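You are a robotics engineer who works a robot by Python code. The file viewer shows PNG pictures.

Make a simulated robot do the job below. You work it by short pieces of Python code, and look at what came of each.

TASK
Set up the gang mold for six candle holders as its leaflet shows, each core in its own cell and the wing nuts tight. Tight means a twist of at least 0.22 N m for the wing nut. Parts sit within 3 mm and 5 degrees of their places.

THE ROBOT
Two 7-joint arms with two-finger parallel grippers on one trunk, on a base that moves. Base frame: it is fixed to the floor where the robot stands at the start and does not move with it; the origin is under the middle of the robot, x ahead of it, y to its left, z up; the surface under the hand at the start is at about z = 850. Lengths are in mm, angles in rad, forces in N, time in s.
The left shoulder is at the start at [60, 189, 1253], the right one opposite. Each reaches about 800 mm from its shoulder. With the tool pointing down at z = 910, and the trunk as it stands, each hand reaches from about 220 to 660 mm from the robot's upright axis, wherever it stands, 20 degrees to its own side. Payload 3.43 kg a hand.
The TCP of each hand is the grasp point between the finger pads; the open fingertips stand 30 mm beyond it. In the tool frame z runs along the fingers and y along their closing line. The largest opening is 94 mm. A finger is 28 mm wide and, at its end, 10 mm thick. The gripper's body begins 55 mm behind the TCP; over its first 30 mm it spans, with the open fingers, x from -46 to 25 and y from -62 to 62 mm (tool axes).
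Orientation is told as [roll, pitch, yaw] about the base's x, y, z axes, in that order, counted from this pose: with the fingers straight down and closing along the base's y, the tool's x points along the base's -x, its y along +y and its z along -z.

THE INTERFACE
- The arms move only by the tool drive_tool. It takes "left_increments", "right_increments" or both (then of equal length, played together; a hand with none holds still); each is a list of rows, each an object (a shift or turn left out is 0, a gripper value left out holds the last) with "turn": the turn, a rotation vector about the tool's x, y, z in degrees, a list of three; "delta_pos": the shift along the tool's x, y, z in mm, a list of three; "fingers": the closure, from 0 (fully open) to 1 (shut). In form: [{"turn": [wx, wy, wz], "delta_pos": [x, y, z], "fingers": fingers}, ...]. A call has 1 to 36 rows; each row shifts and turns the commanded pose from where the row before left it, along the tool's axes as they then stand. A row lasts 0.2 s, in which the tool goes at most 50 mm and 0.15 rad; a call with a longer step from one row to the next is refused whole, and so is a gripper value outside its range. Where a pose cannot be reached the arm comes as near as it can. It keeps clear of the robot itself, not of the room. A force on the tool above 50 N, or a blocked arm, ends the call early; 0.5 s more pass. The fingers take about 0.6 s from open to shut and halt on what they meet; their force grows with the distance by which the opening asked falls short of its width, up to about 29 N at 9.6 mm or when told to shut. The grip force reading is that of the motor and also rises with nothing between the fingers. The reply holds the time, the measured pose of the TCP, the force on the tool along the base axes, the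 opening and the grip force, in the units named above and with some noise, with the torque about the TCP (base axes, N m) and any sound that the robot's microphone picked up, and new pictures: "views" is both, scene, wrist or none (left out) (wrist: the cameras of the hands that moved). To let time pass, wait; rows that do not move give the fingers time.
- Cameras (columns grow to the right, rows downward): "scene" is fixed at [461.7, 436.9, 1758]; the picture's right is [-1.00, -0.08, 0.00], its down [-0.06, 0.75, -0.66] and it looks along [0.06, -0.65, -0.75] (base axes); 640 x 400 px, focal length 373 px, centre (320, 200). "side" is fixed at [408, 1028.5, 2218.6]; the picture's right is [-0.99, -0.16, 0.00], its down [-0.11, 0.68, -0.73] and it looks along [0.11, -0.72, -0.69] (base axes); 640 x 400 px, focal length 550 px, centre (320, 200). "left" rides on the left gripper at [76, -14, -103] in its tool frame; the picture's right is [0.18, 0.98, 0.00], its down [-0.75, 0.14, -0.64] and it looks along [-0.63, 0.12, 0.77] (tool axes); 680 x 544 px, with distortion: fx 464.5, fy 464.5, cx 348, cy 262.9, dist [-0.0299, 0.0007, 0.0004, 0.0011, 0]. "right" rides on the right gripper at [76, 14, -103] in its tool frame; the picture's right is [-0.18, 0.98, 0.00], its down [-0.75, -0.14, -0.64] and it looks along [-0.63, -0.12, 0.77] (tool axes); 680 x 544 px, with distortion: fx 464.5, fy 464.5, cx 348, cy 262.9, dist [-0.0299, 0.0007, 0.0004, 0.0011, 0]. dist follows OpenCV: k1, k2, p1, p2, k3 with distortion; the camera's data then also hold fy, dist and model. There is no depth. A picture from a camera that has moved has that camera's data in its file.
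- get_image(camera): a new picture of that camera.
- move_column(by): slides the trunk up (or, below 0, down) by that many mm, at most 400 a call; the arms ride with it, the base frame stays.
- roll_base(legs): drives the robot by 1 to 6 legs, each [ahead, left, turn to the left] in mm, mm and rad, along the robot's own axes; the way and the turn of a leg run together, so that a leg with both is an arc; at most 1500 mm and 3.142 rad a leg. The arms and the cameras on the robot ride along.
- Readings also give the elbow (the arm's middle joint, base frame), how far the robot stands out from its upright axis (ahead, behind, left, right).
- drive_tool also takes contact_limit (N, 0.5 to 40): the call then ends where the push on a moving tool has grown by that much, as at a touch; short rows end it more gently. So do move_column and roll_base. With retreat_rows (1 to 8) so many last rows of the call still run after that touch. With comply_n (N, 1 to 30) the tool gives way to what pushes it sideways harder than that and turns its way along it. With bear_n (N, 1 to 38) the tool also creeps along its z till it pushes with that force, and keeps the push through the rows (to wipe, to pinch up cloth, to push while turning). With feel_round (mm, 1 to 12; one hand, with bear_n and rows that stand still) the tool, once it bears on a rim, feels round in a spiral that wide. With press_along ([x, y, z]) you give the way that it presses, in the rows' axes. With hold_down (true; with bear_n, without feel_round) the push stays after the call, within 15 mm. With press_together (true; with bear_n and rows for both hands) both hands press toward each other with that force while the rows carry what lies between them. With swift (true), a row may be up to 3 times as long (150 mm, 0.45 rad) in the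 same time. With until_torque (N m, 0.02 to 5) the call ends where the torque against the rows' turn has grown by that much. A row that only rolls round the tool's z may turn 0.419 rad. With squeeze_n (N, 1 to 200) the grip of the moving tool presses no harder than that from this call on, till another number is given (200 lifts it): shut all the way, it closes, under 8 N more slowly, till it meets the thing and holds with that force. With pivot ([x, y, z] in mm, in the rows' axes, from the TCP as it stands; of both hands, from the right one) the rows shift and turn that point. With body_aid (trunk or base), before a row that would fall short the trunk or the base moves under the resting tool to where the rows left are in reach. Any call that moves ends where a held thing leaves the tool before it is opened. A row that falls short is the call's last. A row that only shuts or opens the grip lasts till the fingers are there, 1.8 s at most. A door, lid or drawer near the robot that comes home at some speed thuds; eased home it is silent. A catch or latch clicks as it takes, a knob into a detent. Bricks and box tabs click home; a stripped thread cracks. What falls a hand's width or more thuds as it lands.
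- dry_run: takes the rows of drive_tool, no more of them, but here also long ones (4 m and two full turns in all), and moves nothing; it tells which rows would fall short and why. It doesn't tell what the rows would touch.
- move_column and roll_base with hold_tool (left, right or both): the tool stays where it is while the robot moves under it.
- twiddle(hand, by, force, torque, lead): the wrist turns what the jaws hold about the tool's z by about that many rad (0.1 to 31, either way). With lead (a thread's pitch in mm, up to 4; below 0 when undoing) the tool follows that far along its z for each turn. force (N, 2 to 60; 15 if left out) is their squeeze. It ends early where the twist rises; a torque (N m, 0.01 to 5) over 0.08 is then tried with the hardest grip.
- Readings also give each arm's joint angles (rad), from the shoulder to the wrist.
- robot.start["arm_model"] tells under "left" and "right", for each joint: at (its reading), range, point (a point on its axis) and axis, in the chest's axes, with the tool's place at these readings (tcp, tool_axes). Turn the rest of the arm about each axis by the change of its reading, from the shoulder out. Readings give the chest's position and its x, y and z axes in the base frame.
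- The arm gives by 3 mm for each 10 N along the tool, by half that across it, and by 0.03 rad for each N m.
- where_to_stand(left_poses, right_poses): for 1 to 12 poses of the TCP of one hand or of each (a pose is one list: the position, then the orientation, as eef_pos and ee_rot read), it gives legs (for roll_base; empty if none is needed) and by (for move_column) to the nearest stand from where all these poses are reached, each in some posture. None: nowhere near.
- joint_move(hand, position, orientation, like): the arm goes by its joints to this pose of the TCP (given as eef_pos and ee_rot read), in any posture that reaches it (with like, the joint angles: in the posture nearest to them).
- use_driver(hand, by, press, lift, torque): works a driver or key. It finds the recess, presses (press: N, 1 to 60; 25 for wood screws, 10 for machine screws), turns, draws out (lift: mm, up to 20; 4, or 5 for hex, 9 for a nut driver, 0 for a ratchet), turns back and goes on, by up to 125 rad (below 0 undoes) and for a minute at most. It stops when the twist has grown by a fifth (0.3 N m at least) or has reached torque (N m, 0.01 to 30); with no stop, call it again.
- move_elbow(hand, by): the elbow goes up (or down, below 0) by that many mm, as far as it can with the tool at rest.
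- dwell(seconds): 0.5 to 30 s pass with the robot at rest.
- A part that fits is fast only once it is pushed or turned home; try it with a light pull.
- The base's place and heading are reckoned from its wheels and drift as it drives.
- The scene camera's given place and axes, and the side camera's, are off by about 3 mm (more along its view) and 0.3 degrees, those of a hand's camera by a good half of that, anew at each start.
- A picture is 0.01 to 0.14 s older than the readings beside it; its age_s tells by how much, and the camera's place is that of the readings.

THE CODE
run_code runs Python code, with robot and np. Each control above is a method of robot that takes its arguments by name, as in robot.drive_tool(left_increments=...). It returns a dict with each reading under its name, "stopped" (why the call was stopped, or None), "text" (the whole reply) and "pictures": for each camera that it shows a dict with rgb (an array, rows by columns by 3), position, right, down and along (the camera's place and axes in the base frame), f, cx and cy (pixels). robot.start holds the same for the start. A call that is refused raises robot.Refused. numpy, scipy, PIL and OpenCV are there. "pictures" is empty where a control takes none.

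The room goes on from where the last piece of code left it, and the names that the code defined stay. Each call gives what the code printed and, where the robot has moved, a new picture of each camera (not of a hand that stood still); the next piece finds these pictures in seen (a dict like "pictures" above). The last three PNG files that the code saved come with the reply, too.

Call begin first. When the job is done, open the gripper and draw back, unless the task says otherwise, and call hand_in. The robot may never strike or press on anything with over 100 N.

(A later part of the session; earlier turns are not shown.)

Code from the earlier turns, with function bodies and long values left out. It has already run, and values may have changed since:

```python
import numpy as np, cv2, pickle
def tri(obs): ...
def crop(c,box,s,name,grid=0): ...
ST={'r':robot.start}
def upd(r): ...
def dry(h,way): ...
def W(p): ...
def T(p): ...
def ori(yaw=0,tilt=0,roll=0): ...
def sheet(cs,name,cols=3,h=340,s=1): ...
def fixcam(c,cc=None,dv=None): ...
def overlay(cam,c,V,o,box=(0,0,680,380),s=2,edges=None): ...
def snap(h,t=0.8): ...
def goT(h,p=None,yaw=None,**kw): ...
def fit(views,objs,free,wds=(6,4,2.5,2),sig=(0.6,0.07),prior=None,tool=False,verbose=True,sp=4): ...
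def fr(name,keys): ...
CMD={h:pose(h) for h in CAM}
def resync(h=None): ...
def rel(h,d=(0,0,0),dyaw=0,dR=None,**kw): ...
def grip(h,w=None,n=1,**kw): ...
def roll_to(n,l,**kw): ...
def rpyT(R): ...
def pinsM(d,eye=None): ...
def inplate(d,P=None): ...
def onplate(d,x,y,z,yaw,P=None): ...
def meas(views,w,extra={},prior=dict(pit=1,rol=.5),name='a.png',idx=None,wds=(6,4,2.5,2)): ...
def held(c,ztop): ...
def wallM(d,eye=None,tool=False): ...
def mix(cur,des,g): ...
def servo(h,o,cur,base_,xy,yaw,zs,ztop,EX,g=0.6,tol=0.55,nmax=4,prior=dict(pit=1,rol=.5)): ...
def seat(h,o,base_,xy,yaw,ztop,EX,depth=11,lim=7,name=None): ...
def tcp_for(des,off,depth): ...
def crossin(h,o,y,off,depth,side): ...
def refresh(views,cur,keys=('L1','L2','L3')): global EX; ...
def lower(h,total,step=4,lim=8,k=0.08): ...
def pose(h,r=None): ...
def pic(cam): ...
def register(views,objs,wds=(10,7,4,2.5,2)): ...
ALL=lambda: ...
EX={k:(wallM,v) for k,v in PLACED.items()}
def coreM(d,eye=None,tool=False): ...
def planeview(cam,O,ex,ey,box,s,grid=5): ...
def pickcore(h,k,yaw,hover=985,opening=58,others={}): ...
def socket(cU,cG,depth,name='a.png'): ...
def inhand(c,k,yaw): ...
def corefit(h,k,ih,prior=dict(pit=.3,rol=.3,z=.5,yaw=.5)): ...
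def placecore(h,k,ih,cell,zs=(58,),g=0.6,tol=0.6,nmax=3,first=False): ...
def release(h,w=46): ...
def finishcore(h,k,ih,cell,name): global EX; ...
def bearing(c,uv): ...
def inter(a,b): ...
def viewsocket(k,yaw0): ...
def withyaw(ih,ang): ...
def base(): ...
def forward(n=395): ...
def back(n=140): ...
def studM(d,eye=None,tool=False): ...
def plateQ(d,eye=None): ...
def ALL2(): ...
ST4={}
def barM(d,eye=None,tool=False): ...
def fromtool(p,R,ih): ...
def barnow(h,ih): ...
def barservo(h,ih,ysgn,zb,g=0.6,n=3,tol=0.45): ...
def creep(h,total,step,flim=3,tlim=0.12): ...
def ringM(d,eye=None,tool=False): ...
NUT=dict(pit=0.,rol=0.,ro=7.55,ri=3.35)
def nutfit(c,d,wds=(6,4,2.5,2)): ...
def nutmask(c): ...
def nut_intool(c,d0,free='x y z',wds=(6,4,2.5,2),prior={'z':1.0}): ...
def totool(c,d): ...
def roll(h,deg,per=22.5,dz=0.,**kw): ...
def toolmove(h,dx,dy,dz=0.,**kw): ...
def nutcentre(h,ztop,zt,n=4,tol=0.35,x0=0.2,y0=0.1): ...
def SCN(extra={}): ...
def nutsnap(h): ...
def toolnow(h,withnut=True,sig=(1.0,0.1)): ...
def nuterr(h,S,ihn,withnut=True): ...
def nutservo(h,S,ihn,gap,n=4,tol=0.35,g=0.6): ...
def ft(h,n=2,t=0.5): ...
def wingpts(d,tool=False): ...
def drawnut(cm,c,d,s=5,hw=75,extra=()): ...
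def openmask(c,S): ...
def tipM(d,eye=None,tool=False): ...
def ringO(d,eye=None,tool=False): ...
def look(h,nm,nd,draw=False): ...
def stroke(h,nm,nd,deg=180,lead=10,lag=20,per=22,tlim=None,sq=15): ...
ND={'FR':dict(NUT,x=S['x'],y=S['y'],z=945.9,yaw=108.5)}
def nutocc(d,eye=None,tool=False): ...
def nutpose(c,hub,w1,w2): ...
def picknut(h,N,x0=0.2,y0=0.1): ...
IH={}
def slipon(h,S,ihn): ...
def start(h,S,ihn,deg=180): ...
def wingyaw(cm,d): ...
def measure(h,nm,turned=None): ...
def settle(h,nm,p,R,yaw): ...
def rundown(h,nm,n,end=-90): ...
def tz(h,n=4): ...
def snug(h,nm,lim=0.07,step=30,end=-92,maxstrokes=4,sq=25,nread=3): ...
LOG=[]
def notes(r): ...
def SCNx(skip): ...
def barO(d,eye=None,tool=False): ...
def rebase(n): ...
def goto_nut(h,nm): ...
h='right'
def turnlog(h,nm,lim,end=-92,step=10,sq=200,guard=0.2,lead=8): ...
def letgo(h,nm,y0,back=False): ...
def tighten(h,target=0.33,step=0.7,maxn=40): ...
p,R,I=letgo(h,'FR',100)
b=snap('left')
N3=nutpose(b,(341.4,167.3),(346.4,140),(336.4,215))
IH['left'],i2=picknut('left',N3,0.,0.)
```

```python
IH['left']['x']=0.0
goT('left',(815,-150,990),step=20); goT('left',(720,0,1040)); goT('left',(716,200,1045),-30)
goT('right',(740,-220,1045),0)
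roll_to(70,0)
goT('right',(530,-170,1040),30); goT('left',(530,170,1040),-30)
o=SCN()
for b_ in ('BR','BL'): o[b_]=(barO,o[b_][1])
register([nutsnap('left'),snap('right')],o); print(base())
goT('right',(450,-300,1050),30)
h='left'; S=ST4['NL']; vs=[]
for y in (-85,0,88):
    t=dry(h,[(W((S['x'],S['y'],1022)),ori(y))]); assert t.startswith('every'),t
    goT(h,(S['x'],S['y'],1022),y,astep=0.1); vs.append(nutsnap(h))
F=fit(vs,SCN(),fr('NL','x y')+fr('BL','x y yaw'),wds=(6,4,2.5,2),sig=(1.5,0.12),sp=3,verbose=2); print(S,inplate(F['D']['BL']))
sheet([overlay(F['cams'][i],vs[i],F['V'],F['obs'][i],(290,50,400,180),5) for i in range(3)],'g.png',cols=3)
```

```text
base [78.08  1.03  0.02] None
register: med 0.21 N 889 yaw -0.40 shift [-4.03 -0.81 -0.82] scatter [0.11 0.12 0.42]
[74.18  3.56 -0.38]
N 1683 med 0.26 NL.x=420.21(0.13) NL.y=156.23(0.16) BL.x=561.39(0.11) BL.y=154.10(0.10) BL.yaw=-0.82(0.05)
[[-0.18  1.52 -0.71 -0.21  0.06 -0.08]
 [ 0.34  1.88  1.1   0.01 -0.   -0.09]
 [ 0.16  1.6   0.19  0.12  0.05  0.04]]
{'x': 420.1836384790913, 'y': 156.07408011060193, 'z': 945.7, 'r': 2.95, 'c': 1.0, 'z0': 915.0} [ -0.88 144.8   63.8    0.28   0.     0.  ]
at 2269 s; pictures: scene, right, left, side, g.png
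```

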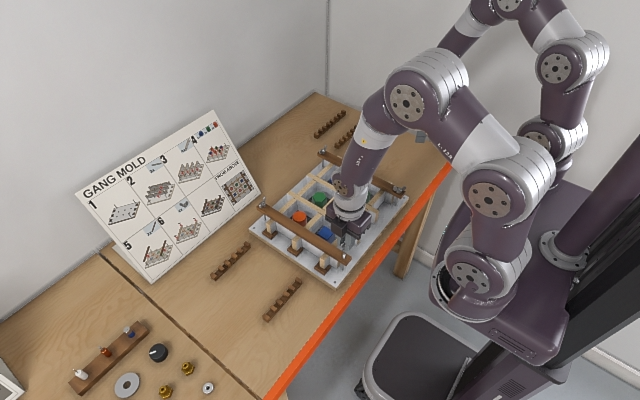

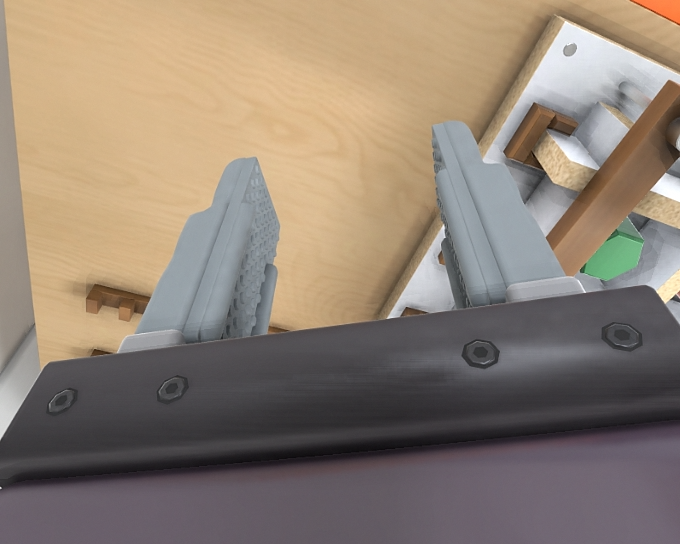

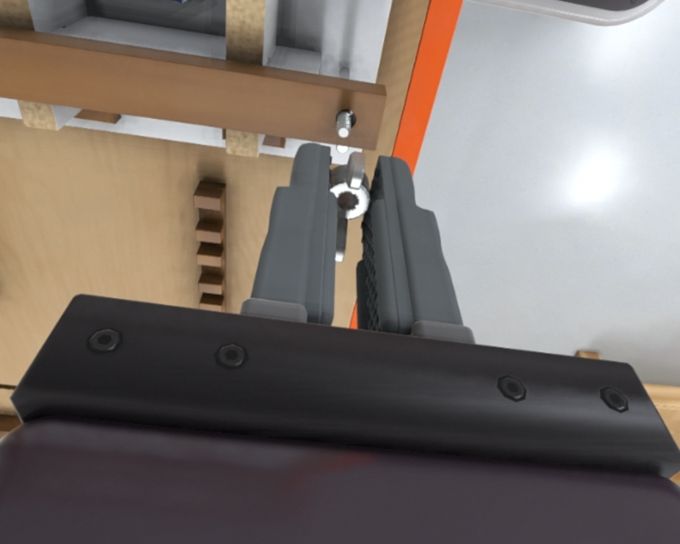

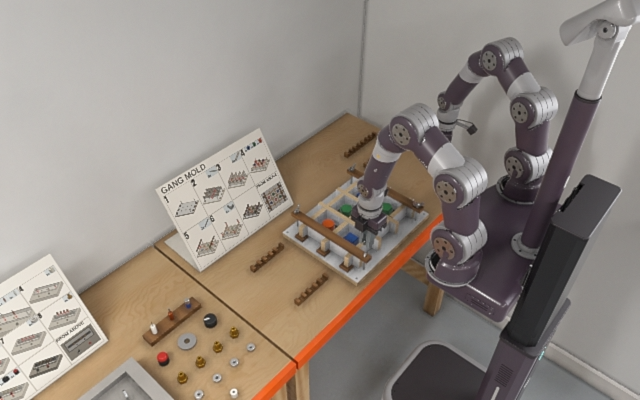

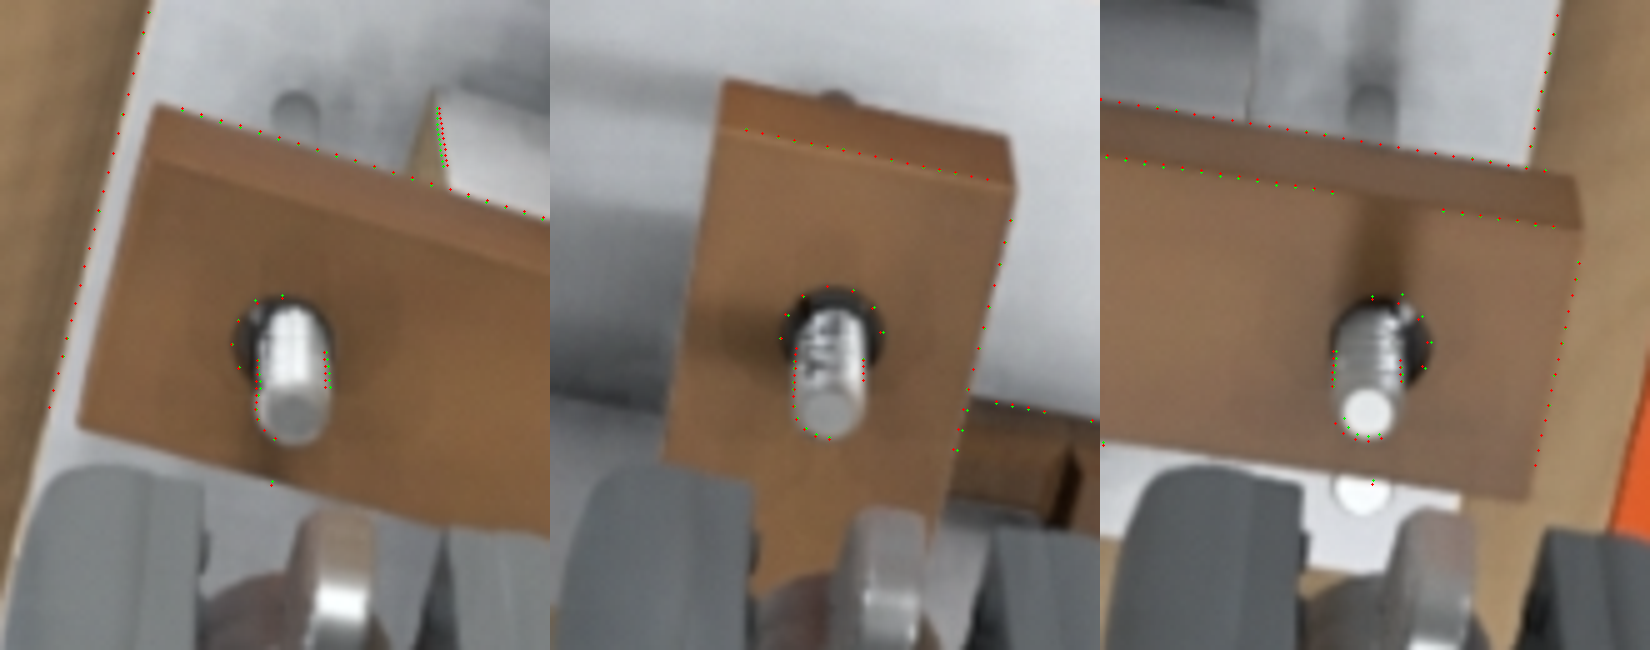

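```python
pts=[np.array(q)/5-.5+(290,50) for q in ((294,418),(829-550,413),(1367-1100,413))]
p,e=tri([(cm,q) for cm,q in zip(F['cams'],pts)]); p=T(p); print(p,e)
ST4['NL'].update(x=float((p[0]+F['D']['NL']['x'])/2),y=float((p[1]+F['D']['NL']['y'])/2)); S=ST4['NL']; ihn=IH[h]; EX['BL']=(barM,F['D']['BL'])
e,c,F=nutservo(h,S,ihn,10,n=1)
e,c,F=nutservo(h,S,ihn,2.5)
e,c0=slipon(h,S,ihn); assert -12<e[2]<-8.3
ok,c=start(h,S,ihn); print(ok)
ims=[crop(c0,(270,110,430,270),3.5,None),crop(c,(270,110,430,270),3.5,None)]
if ok:
    grip(h,54); roll(h,-180)
    ND['NL']=dict(NUT,x=S['x'],y=S['y'],z=945.9,yaw=100.)
    p,R,I=measure(h,'NL'); ims.append(I)
    ims+=rundown(h,'NL',4)[-3:]
sheet(ims,'f.png',cols=3)
```

```text
[420.33 156.15 945.84] [array([-0.4, -0.3]), array([-0.4,  0.1]), array([-0.4,  0.2])]
nut err [-1.73 -0.74 42.32] [ 0.02 -0.06 87.74] 0.18 457
nut err [ 0.36 -0.07 11.63] [-0.03 -0.03 87.74] 0.14 406
nut err [ 0.37 -0.06 11.58] [-0.03 -0.03 87.74] 0.14 402
nut err [-0.47  0.58  1.94] [-0.05 -0.03 87.74] 0.18 392
nut err [ 0.14 -0.01  1.43] [-0.06 -0.03 87.73] 0.19 392
0 [-0.31 -0.21 -0.29] [ 0.28 -0.27 -0.42] [-0.02 -0.    0.02] 14.1
1 [ 0.   -0.09 -1.99] [-0.88 -0.94 -0.35] [-0.02 -0.01  0.  ] 14.1
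2 [ 0.01 -0.31 -4.36] [-0.4  -0.97  0.05] [-0.02  0.03  0.  ] 14.1
3 [-0.04 -0.29 -6.43] [-0.33 -0.18 -0.19] [-0.01 -0.01 -0.01] 14.1
4 [-0.44 -0.31 -8.62] [-0.42 -1.88 -0.83] [-0.04 -0.01  0.  ] 14.1
5 [-0.45 -0.33 -8.58] [-1.45 -0.77  2.23] [-0.02  0.03 -0.03] 14.1
0 [ 0.22  0.22 -9.76] [-0.03  0.4  42.77] [-1.1  -1.55 -1.4 ] [-0.06  0.04 -0.03] 14.1 0.2
1 [ 0.71  0.29 -9.86] [-0.07 -0.2  -2.46] [ 2.6  -1.59  1.73] [-0.   -0.04  0.04] 14.0 0.12
2 [  0.09   0.52 -10.64] [ -0.44   0.05 -47.12] [-2.77 -2.81 -0.89] [-0.07  0.02  0.02] 13.5 0.13
3 [  0.49   0.35 -10.52] [ -0.22  -0.12 -92.37] [-2.47  2.89  1.92] [0.06 0.03 0.02] 13.5 0.31
pull [  0.49   0.33 -10.53] [-2.44  2.35 -0.37]
pull [  0.48   0.32 -10.51] [-1.35  2.08 -4.24]
True
  NL wings 107 total 0 z 945.90 (seen 946.31) score 6.9/2.6
  NL wings 107 total 0 z 945.90 (seen 946.69) score 7.0/2.7
e [-0.73  0.36  2.12] | F [-2.74  1.01  0.04] [-3.27  0.89 -0.41] tq [ 0.13  0.04 -0.01] w 13.6 
  NL wings 110 total 177 z 945.41 (seen 945.27) score 6.9/3.1
e [0.55 0.6  0.87] | F [-2.15  1.09  3.33] [-0.59  2.85 -0.05] tq [ 0.12 -0.02  0.01] w 13.4 
  NL wings 109 total 358 z 944.91 (seen 945.92) score 7.0/2.9
e [-0.47  0.29  1.2 ] | F [-0.91 -1.33  1.87] [-3.33  1.15  2.35] tq [ 0.03  0.01 -0.01] w 13.6 
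  NL wings 110 total 537 z 944.41 (seen 944.26) score 6.9/3.0
e [-0.11  0.08  1.48] | F [-2.62  0.6  -0.12] [-1.93  4.28  0.08] tq [ 0.16  0.03 -0.01] w 13.4 
  NL wings 110 total 717 z 943.91 (seen 944.85) score 7.0/3.1
at 2349 s; pictures: scene, left, side, f.png
```

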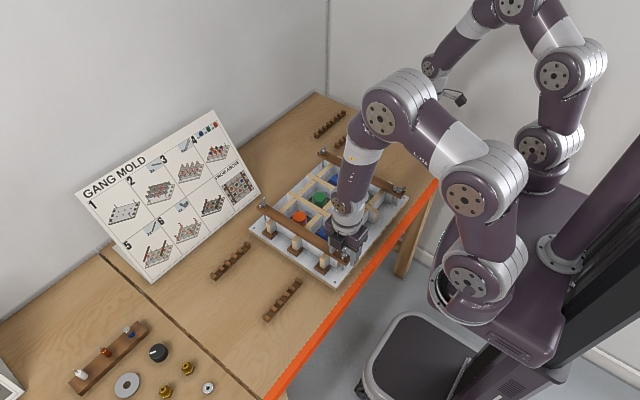

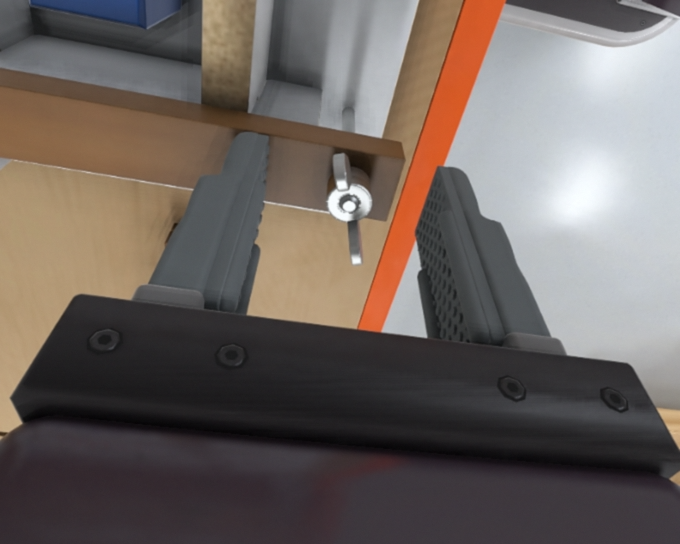

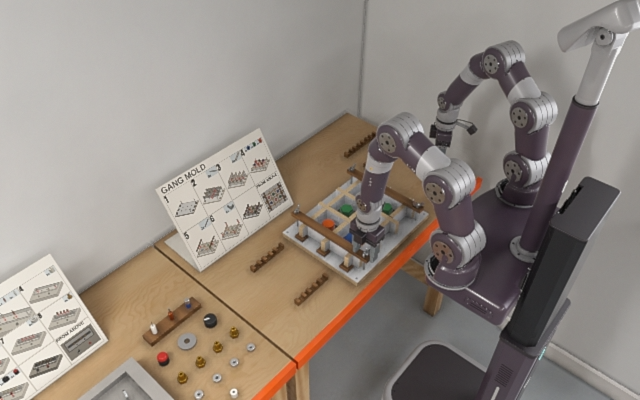

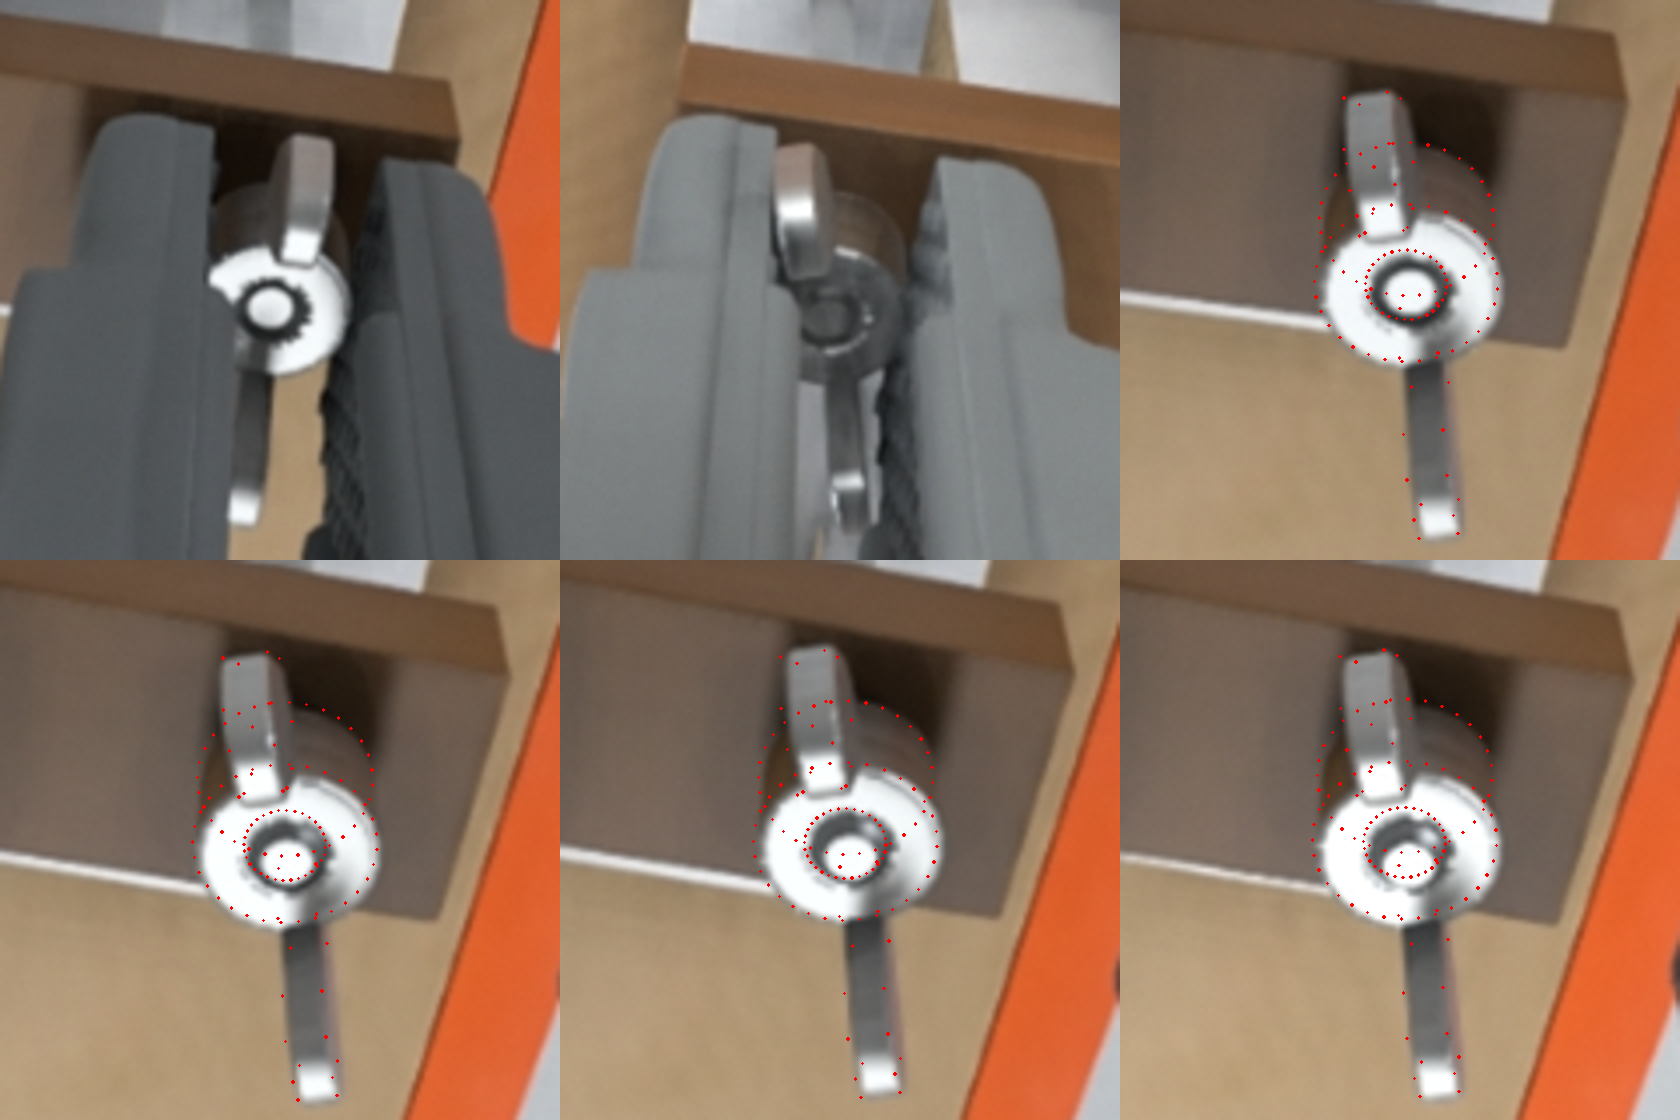

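```python
for k in range(2):
    hit,y0=turnlog(h,'NL',0.1,step=20)
    p,R,I=letgo(h,'NL',y0,back=not hit)
    if hit: break
rel(h,(0,0,45),step=12); goT(h,(450,280,1040),0)
EX['nNL']=(nutocc,dict(x=ST4['NL']['x'],y=ST4['NL']['y']))
h='right'; ND['NR']['z']=942.1; goto_nut(h,'NR'); p,R,I=measure(h,'NR'); I.save('f.png'); print(p)
```

```text
NL wings 110 total 717 z 943.91 (seen 944.79) score 6.9/3.1
zero [ 0. -0. -0.]
82:0.01 62:-0.01 42:0.00 22:0.03 2:0.02 -18:0.01 -38:0.02 -58:0.01 -78:-0.01 -92:0.02
Fmax 4.2 w 13.5 hit False
  NL wings 107 total 900 z 943.40 (seen 944.22) score 7.0/3.1
  NL wings 107 total 900 z 943.40 (seen 944.22) score 7.0/3.1
zero [ 0.01  0.01 -0.01]
79:-0.01 59:-0.07 39:-0.01 19:0.01 -1:-0.03 -21:0.01 -41:0.03 -61:0.05 -81:0.02 -92:0.01
Fmax 4.1 w 13.0 hit False
  NL wings 108 total 1079 z 942.90 (seen 943.90) score 7.0/3.0
above NR [-0.52  1.3  31.22]
  NR wings 36 total 1509 z 942.10 (seen 942.79) score 6.3/3.7
[ 415.25 -131.64  964.78]
at 2432 s; pictures: scene, right, left, side, f.png
```

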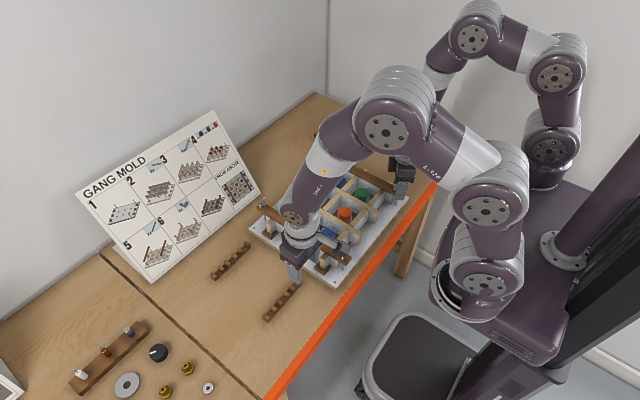

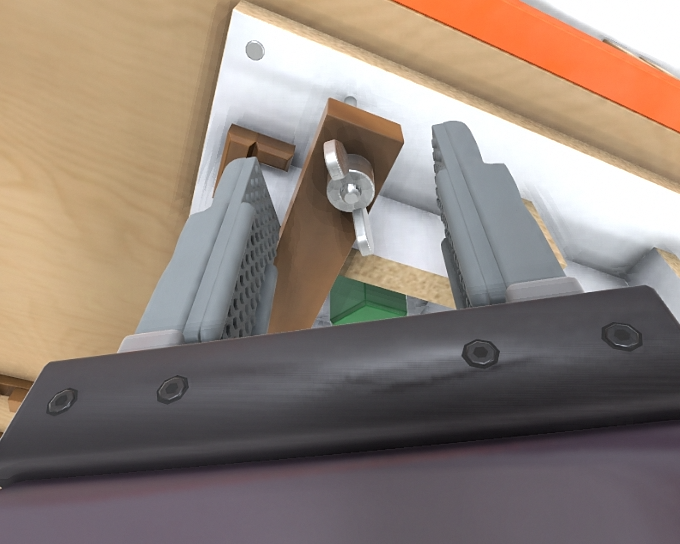

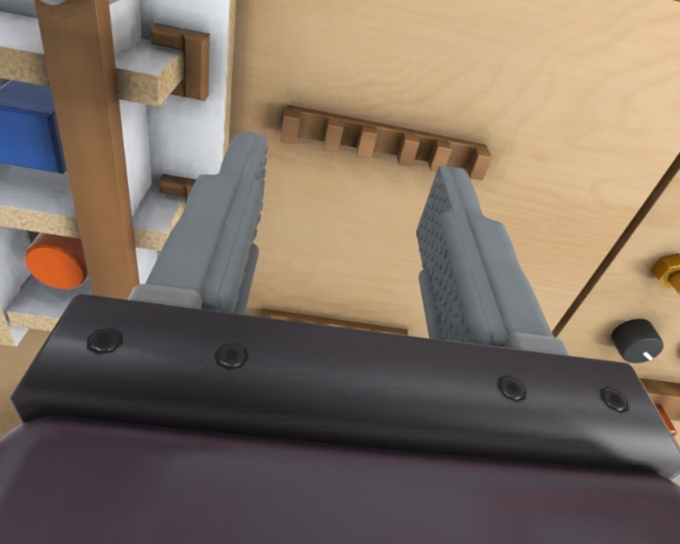

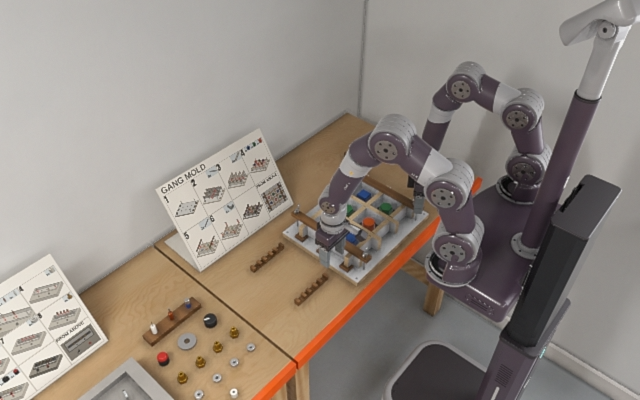

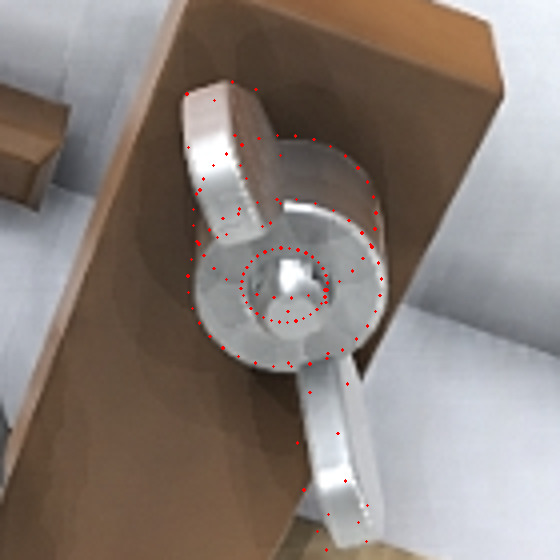

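```python
def tighten(h,target=0.30,maxn=40,quiet=False):
    log=[]; t=0; step=1.5
    for i in range(maxn):
        r=upd(robot.drive_tool(**{h+'_increments':[{'turn':[0,0,step]}]})); notes(r)
        Fq,tq=ft(h,3); t=tq[2]
        if t>target-0.04: Fq,tq=ft(h,6); t=tq[2]
        log.append((rpyT(pose(h)[1])[2],t,np.linalg.norm(Fq),ST['r'][h+'_width']))
        if r['stopped'] or t>target or np.linalg.norm(Fq)>15: break
        step=1.0 if t<0.1 else (0.6 if t<0.2 else 0.35)
    resync(h)
    print(' '.join('%.1f:%.2f'%l[:2] for l in log),'| Fmax %.1f w %.1f'%(max(l[2] for l in log),log[-1][3]))
    return log
y0=ND['NR']['yaw']-12; settle(h,'NR',p,R,y0); print('zero',ft(h,6)); grip(h,None,squeeze_n=200); print(ft(h,3))
log=tighten(h,0.30,30)
for k in range(3): print(ft(h,4)[1].round(3))
c=snap(h); crop(c,(260,80,440,280),4,'f.png')
```

```text
zero (array([-0.04,  0.1 ,  0.11]), array([-0.01, -0.01,  0.  ]))
(array([-0.4 ,  0.14,  2.44]), array([ 0.04,  0.01, -0.05]))
22.3:-0.04 21.2:-0.02 20.3:-0.07 19.5:0.09 18.7:0.15 18.0:0.14 17.7:0.23 17.3:0.33 | Fmax 3.4 w 13.2
[ 0.07 -0.02  0.34]
[ 0.06 -0.03  0.34]
[ 0.07 -0.04  0.34]
at 2464 s; pictures: scene, right, side, f.png
```

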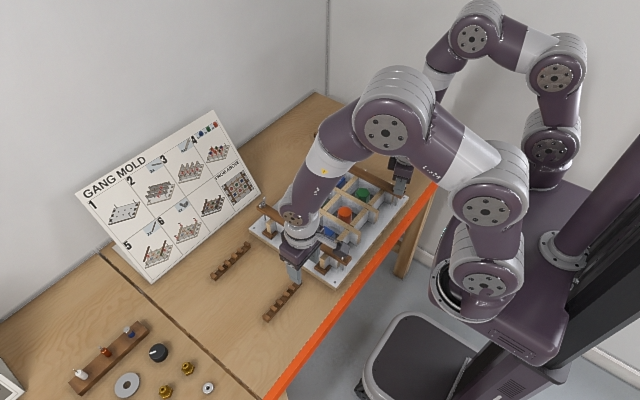

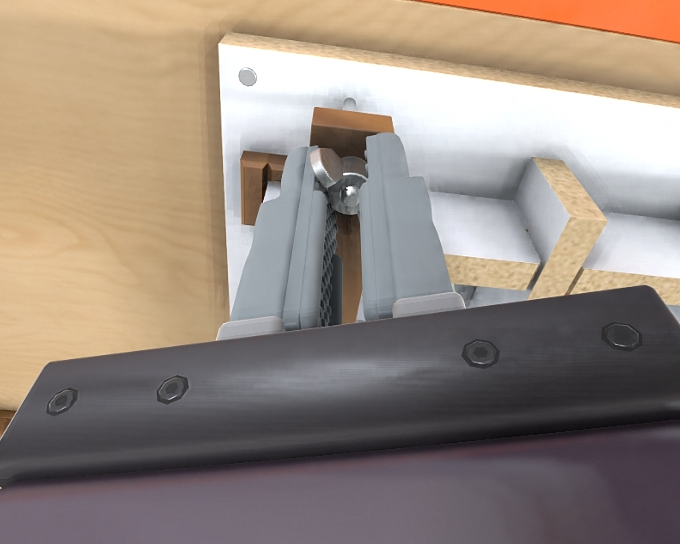

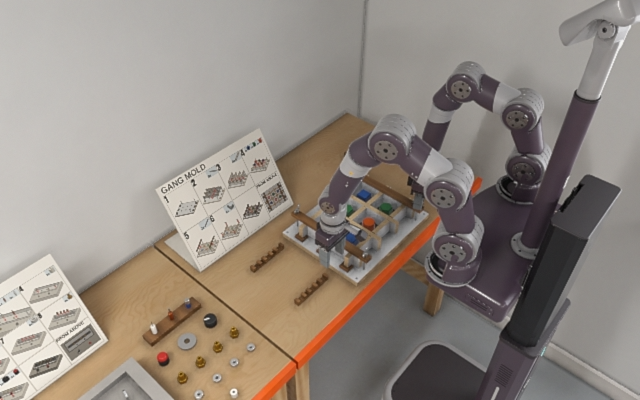

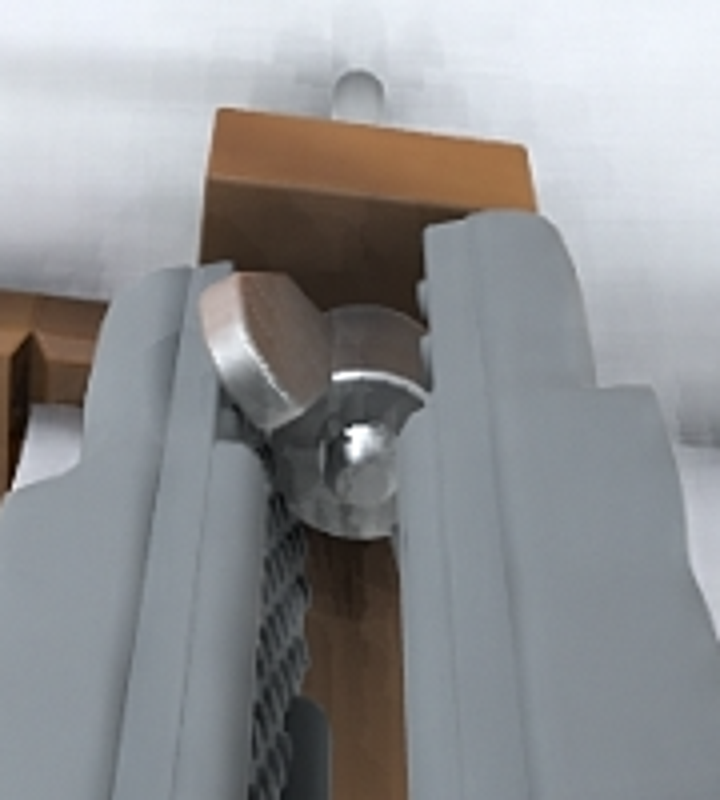

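```python
p,R,I=letgo(h,'NR',y0); I.save('g.png')
rel(h,(0,0,45),step=12); goT(h,(450,-200,1040),30)
rebase(150); goT('right',(500,-300,1050),30)
h='left'; goto_nut(h,'FL')
for k in range(3):
    hit,y0=turnlog(h,'FL',0.12,step=20 if k<2 else 15)
    if hit: break
    p,R,I=letgo(h,'FL',y0,back=True)
print(hit); c=snap(h); crop(c,(260,80,440,280),4,'f.png')
```

```text
NR wings 39 total 1506 z 942.11 (seen 942.72) score 7.0/3.4
base [145.66   0.64  -0.5 ] None
register: med 0.22 N 829 yaw -0.05 shift [ 1.33  1.4  -0.44] scatter [0.13 0.2  0.25]
[146.99   2.43  -0.55]
above FL [-1.65  0.27 28.5 ]
  FL wings 110 total 685 z 944.00 (seen 943.75) score 6.9/4.7
zero [-0.   -0.02  0.  ]
82:0.04 62:-0.04 42:-0.03 22:0.05 2:0.01 -18:0.03 -38:0.01 -58:0.05 -78:0.01 -92:0.01
Fmax 4.9 w 13.3 hit False
  FL wings 108 total 867 z 943.49 (seen 942.88) score 6.8/5.2
  FL wings 108 total 867 z 943.49 (seen 943.11) score 6.8/4.8
zero [ 0.03 -0.02 -0.01]
80:-0.01 60:0.00 40:0.00 20:0.00 -0:-0.01 -20:0.01 -40:0.01 -60:0.01 -80:-0.01 -92:0.04
Fmax 4.2 w 13.4 hit False
  FL wings 108 total 1047 z 942.99 (seen 942.55) score 6.8/5.0
  FL wings 108 total 1047 z 942.99 (seen 942.52) score 6.9/5.1
zero [-0.   -0.01 -0.  ]
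85:0.03 70:-0.03 55:-0.03 40:0.02 25:0.01 10:0.03 -5:0.01 -20:0.04 -35:0.04 -50:0.01 -65:0.01 -80:0.03 -92:0.03
Fmax 4.6 w 13.2 hit False
  FL wings 108 total 1227 z 942.49 (seen 942.04) score 6.6/5.0
False
at 2597 s; pictures: scene, right, left, side, g.png, f.png
```

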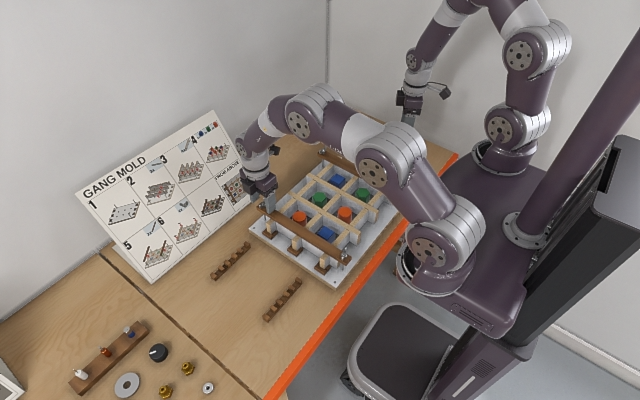

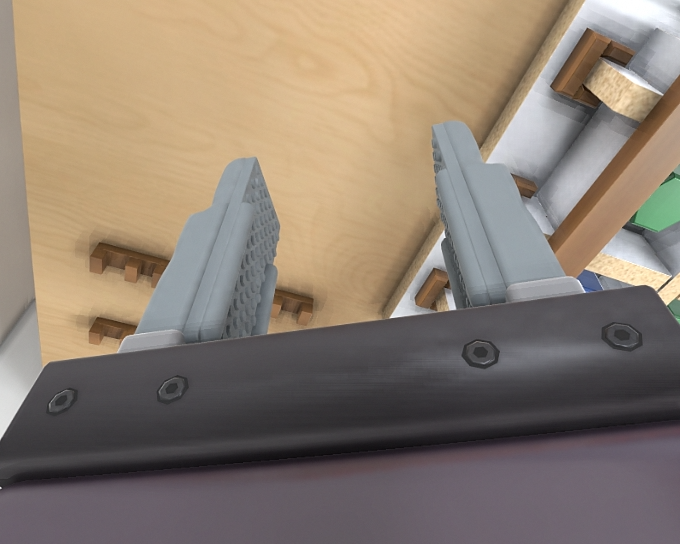

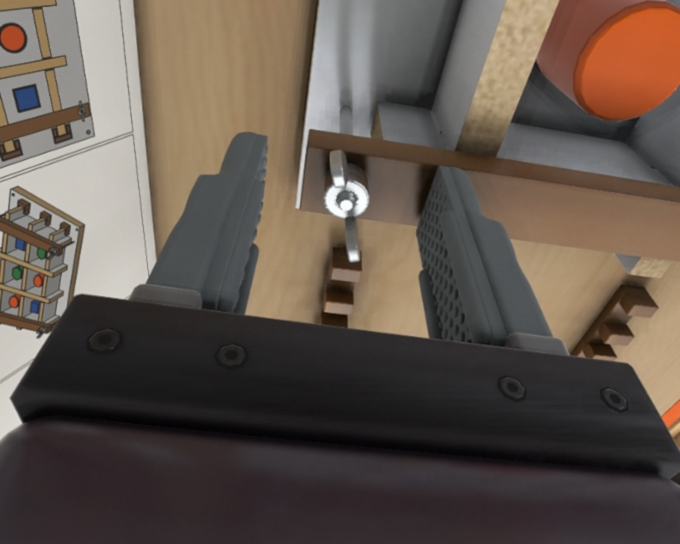

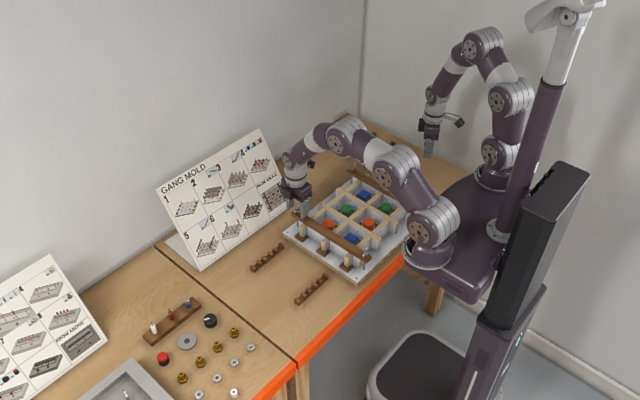

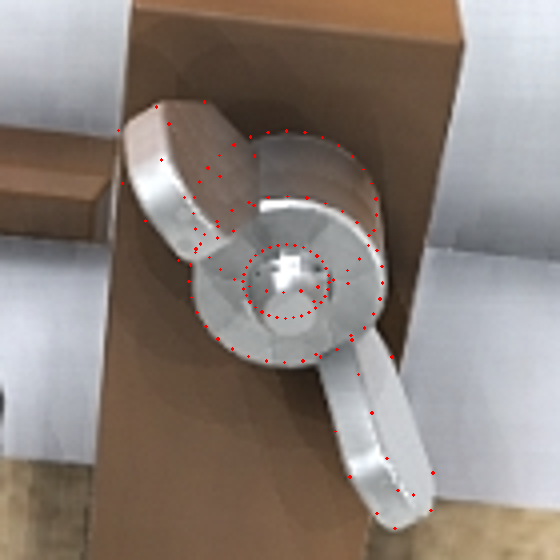

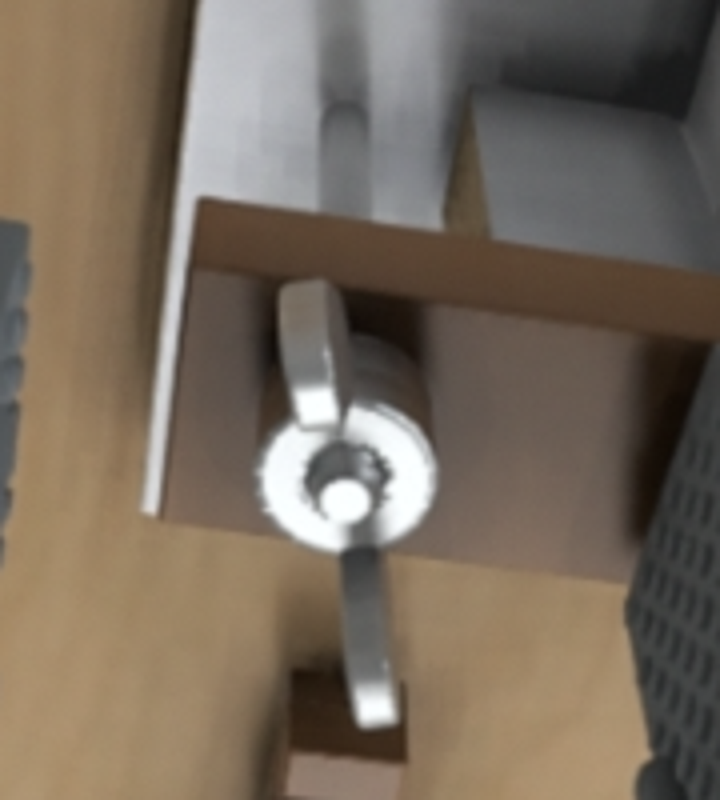

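```python
for k in range(3):
    hit,y0=turnlog(h,'FL',0.12,step=12)
    if hit: break
    p,R,I=letgo(h,'FL',y0,back=True)
print(hit,ft(h,4)); c=snap(h); crop(c,(260,80,440,280),4,'f.png')
```

```text
FL wings 108 total 1227 z 942.49 (seen 942.02) score 6.6/5.0
zero [-0.   -0.01  0.01]
88:0.01 76:0.01 64:0.05 52:0.07 40:0.04 28:0.06 16:0.07 4:0.06 -8:0.07 -20:0.06 -32:0.08 -44:0.08 -56:0.07 -68:0.09 -80:0.09 -92:0.09
Fmax 4.6 w 13.0 hit False
  FL wings 109 total 1406 z 941.99 (seen 941.83) score 6.9/4.9
  FL wings 109 total 1406 z 941.99 (seen 941.83) score 6.8/4.8
STOP: stopped in row 3 (left hand): the torque grew by the amount asked; the commanded pose is now the measured one
zero [-0.02 -0.01  0.01]
89:0.05 86:-0.06
Fmax 3.0 w 12.9 hit True
True (array([-0.44,  3.12,  0.57]), array([ 0.01, -0.  ,  0.  ]))
at 2658 s; pictures: scene, left, side, f.png
```

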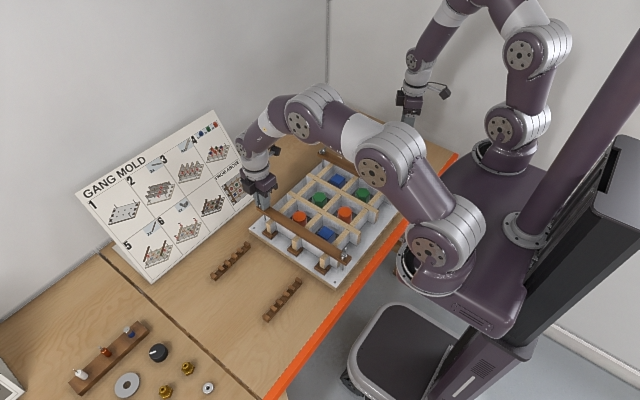

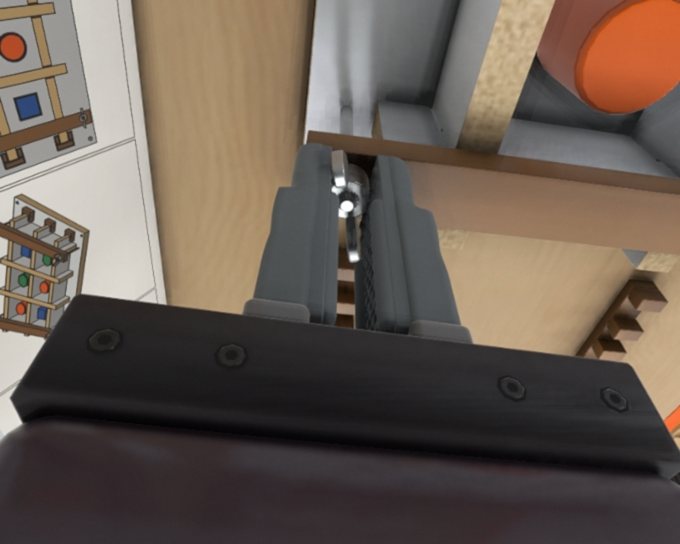

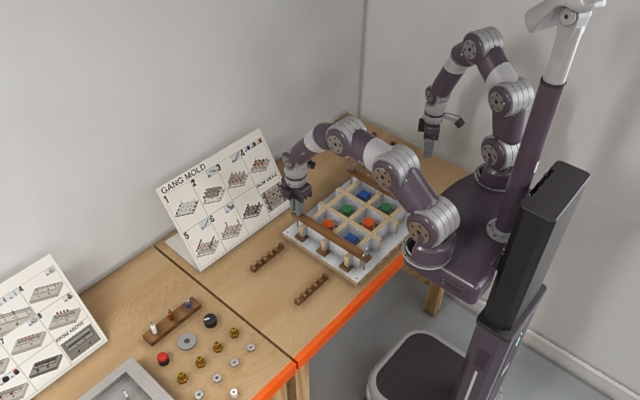

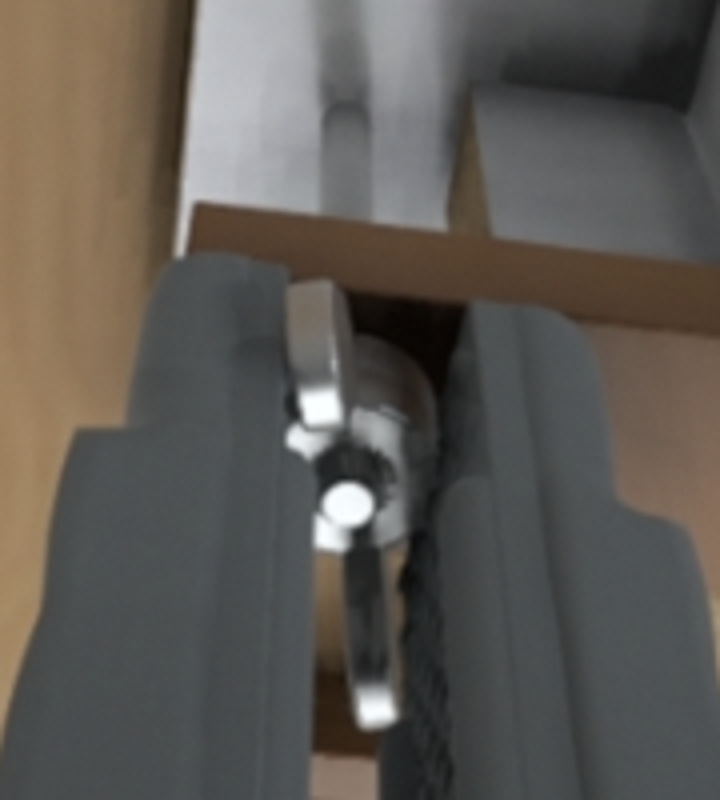

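```python
log=tighten(h,0.30,25)
for k in range(3): print(ft(h,4)[1].round(3))
c=snap(h); crop(c,(260,80,440,280),4,'f.png')
```

```text
85.5:0.10 84.6:0.10 83.7:0.09 82.9:0.09 81.7:0.14 80.9:0.11 80.4:0.11 79.7:0.13 79.4:0.10 78.3:0.07 77.5:0.09 76.3:0.09 75.4:0.13 74.5:0.10 74.3:0.09 73.1:0.12 72.5:0.10 71.7:0.10 70.6:0.12 70.0:0.09 68.8:0.15 68.4:0.11 67.6:0.09 66.8:0.08 65.6:0.10 | Fmax 4.1 w 12.9
[-0.08  0.03  0.1 ]
[-0.07  0.07  0.1 ]
[-0.08  0.09  0.1 ]
at 2712 s; pictures: scene, left, side, f.png
```

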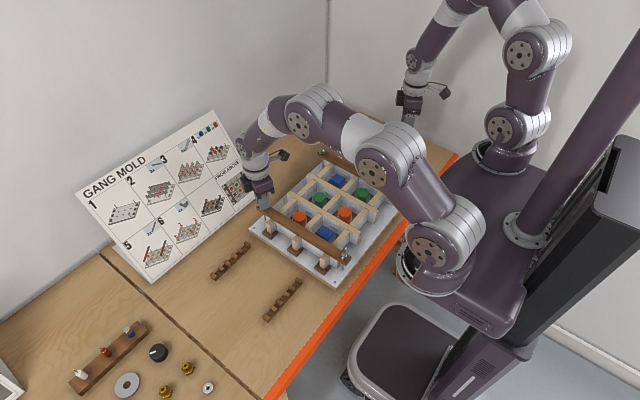

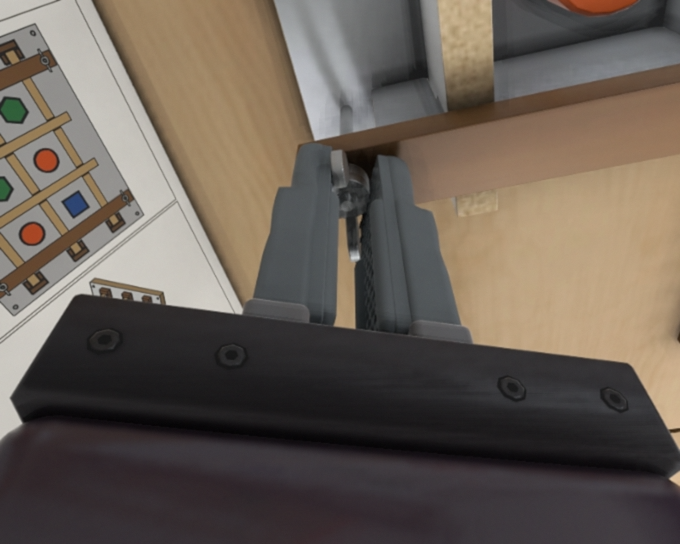

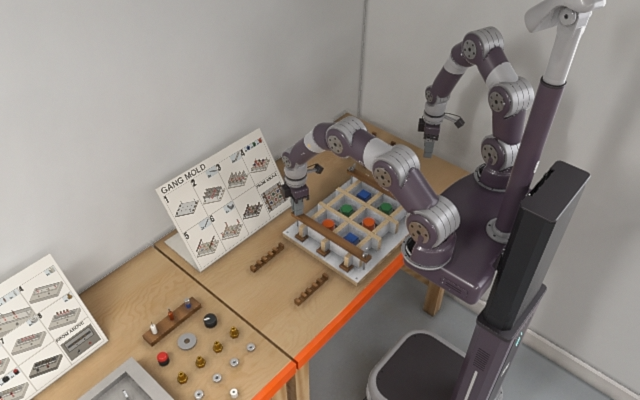

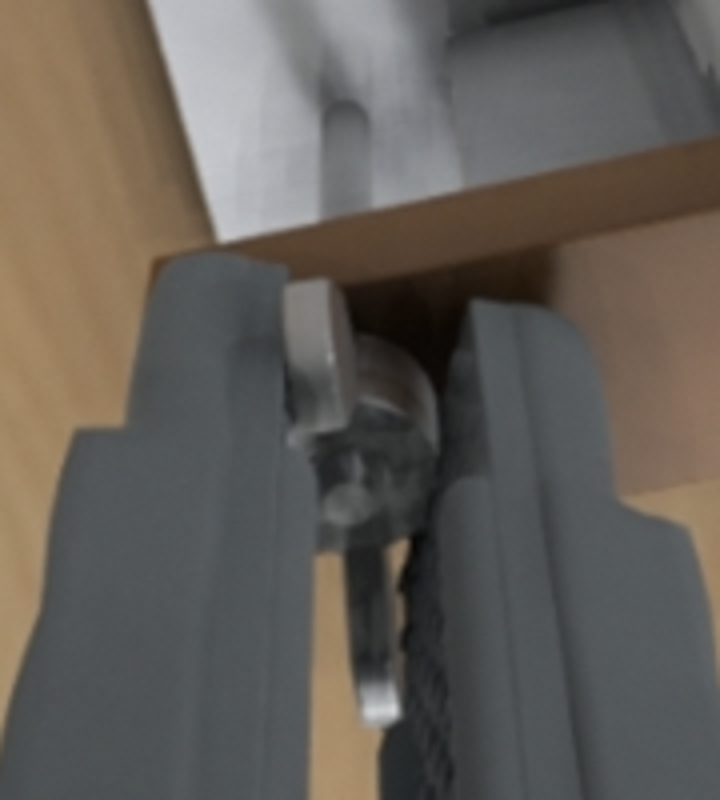

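```python
def more(h,lim=0.2,step=6,end=-92,guard=0.17):
    log=[]; hit=False
    while True:
        y=rpyT(CMD[h][1])[2]
        if y<end+2: break
        r=roll(h,min(step,y-end),per=1.5,until_torque=guard); Fq,tq=ft(h,2)
        log.append((rpyT(pose(h)[1])[2],tq[2],np.linalg.norm(Fq)))
        if r['stopped'] or tq[2]>lim: hit=True; break
    print(' '.join('%.0f:%.2f'%l[:2] for l in log),'Fmax %.1f'%max(l[2] for l in log),'hit',hit); return hit
hit=more(h)
if hit:
    log=tighten(h,0.30,12)
    for k in range(3): print(ft(h,4)[1].round(3))
c=snap(h); crop(c,(260,80,440,280),4,'f.png')
```

```text
STOP: stopped in row 2 (left hand): the torque grew by the amount asked; the commanded pose is now the measured one
65:-0.04 Fmax 1.4 hit True
63.7:0.09 62.9:0.10 62.1:0.08 61.3:0.11 60.7:0.13 59.7:0.11 59.4:0.08 58.5:0.08 57.5:0.13 56.8:0.13 56.5:0.10 55.2:0.10 | Fmax 4.1 w 12.9
[-0.12 -0.07  0.09]
[-0.05 -0.08  0.09]
[ 0.03 -0.09  0.1 ]
at 2744 s; pictures: scene, left, side, f.png
```

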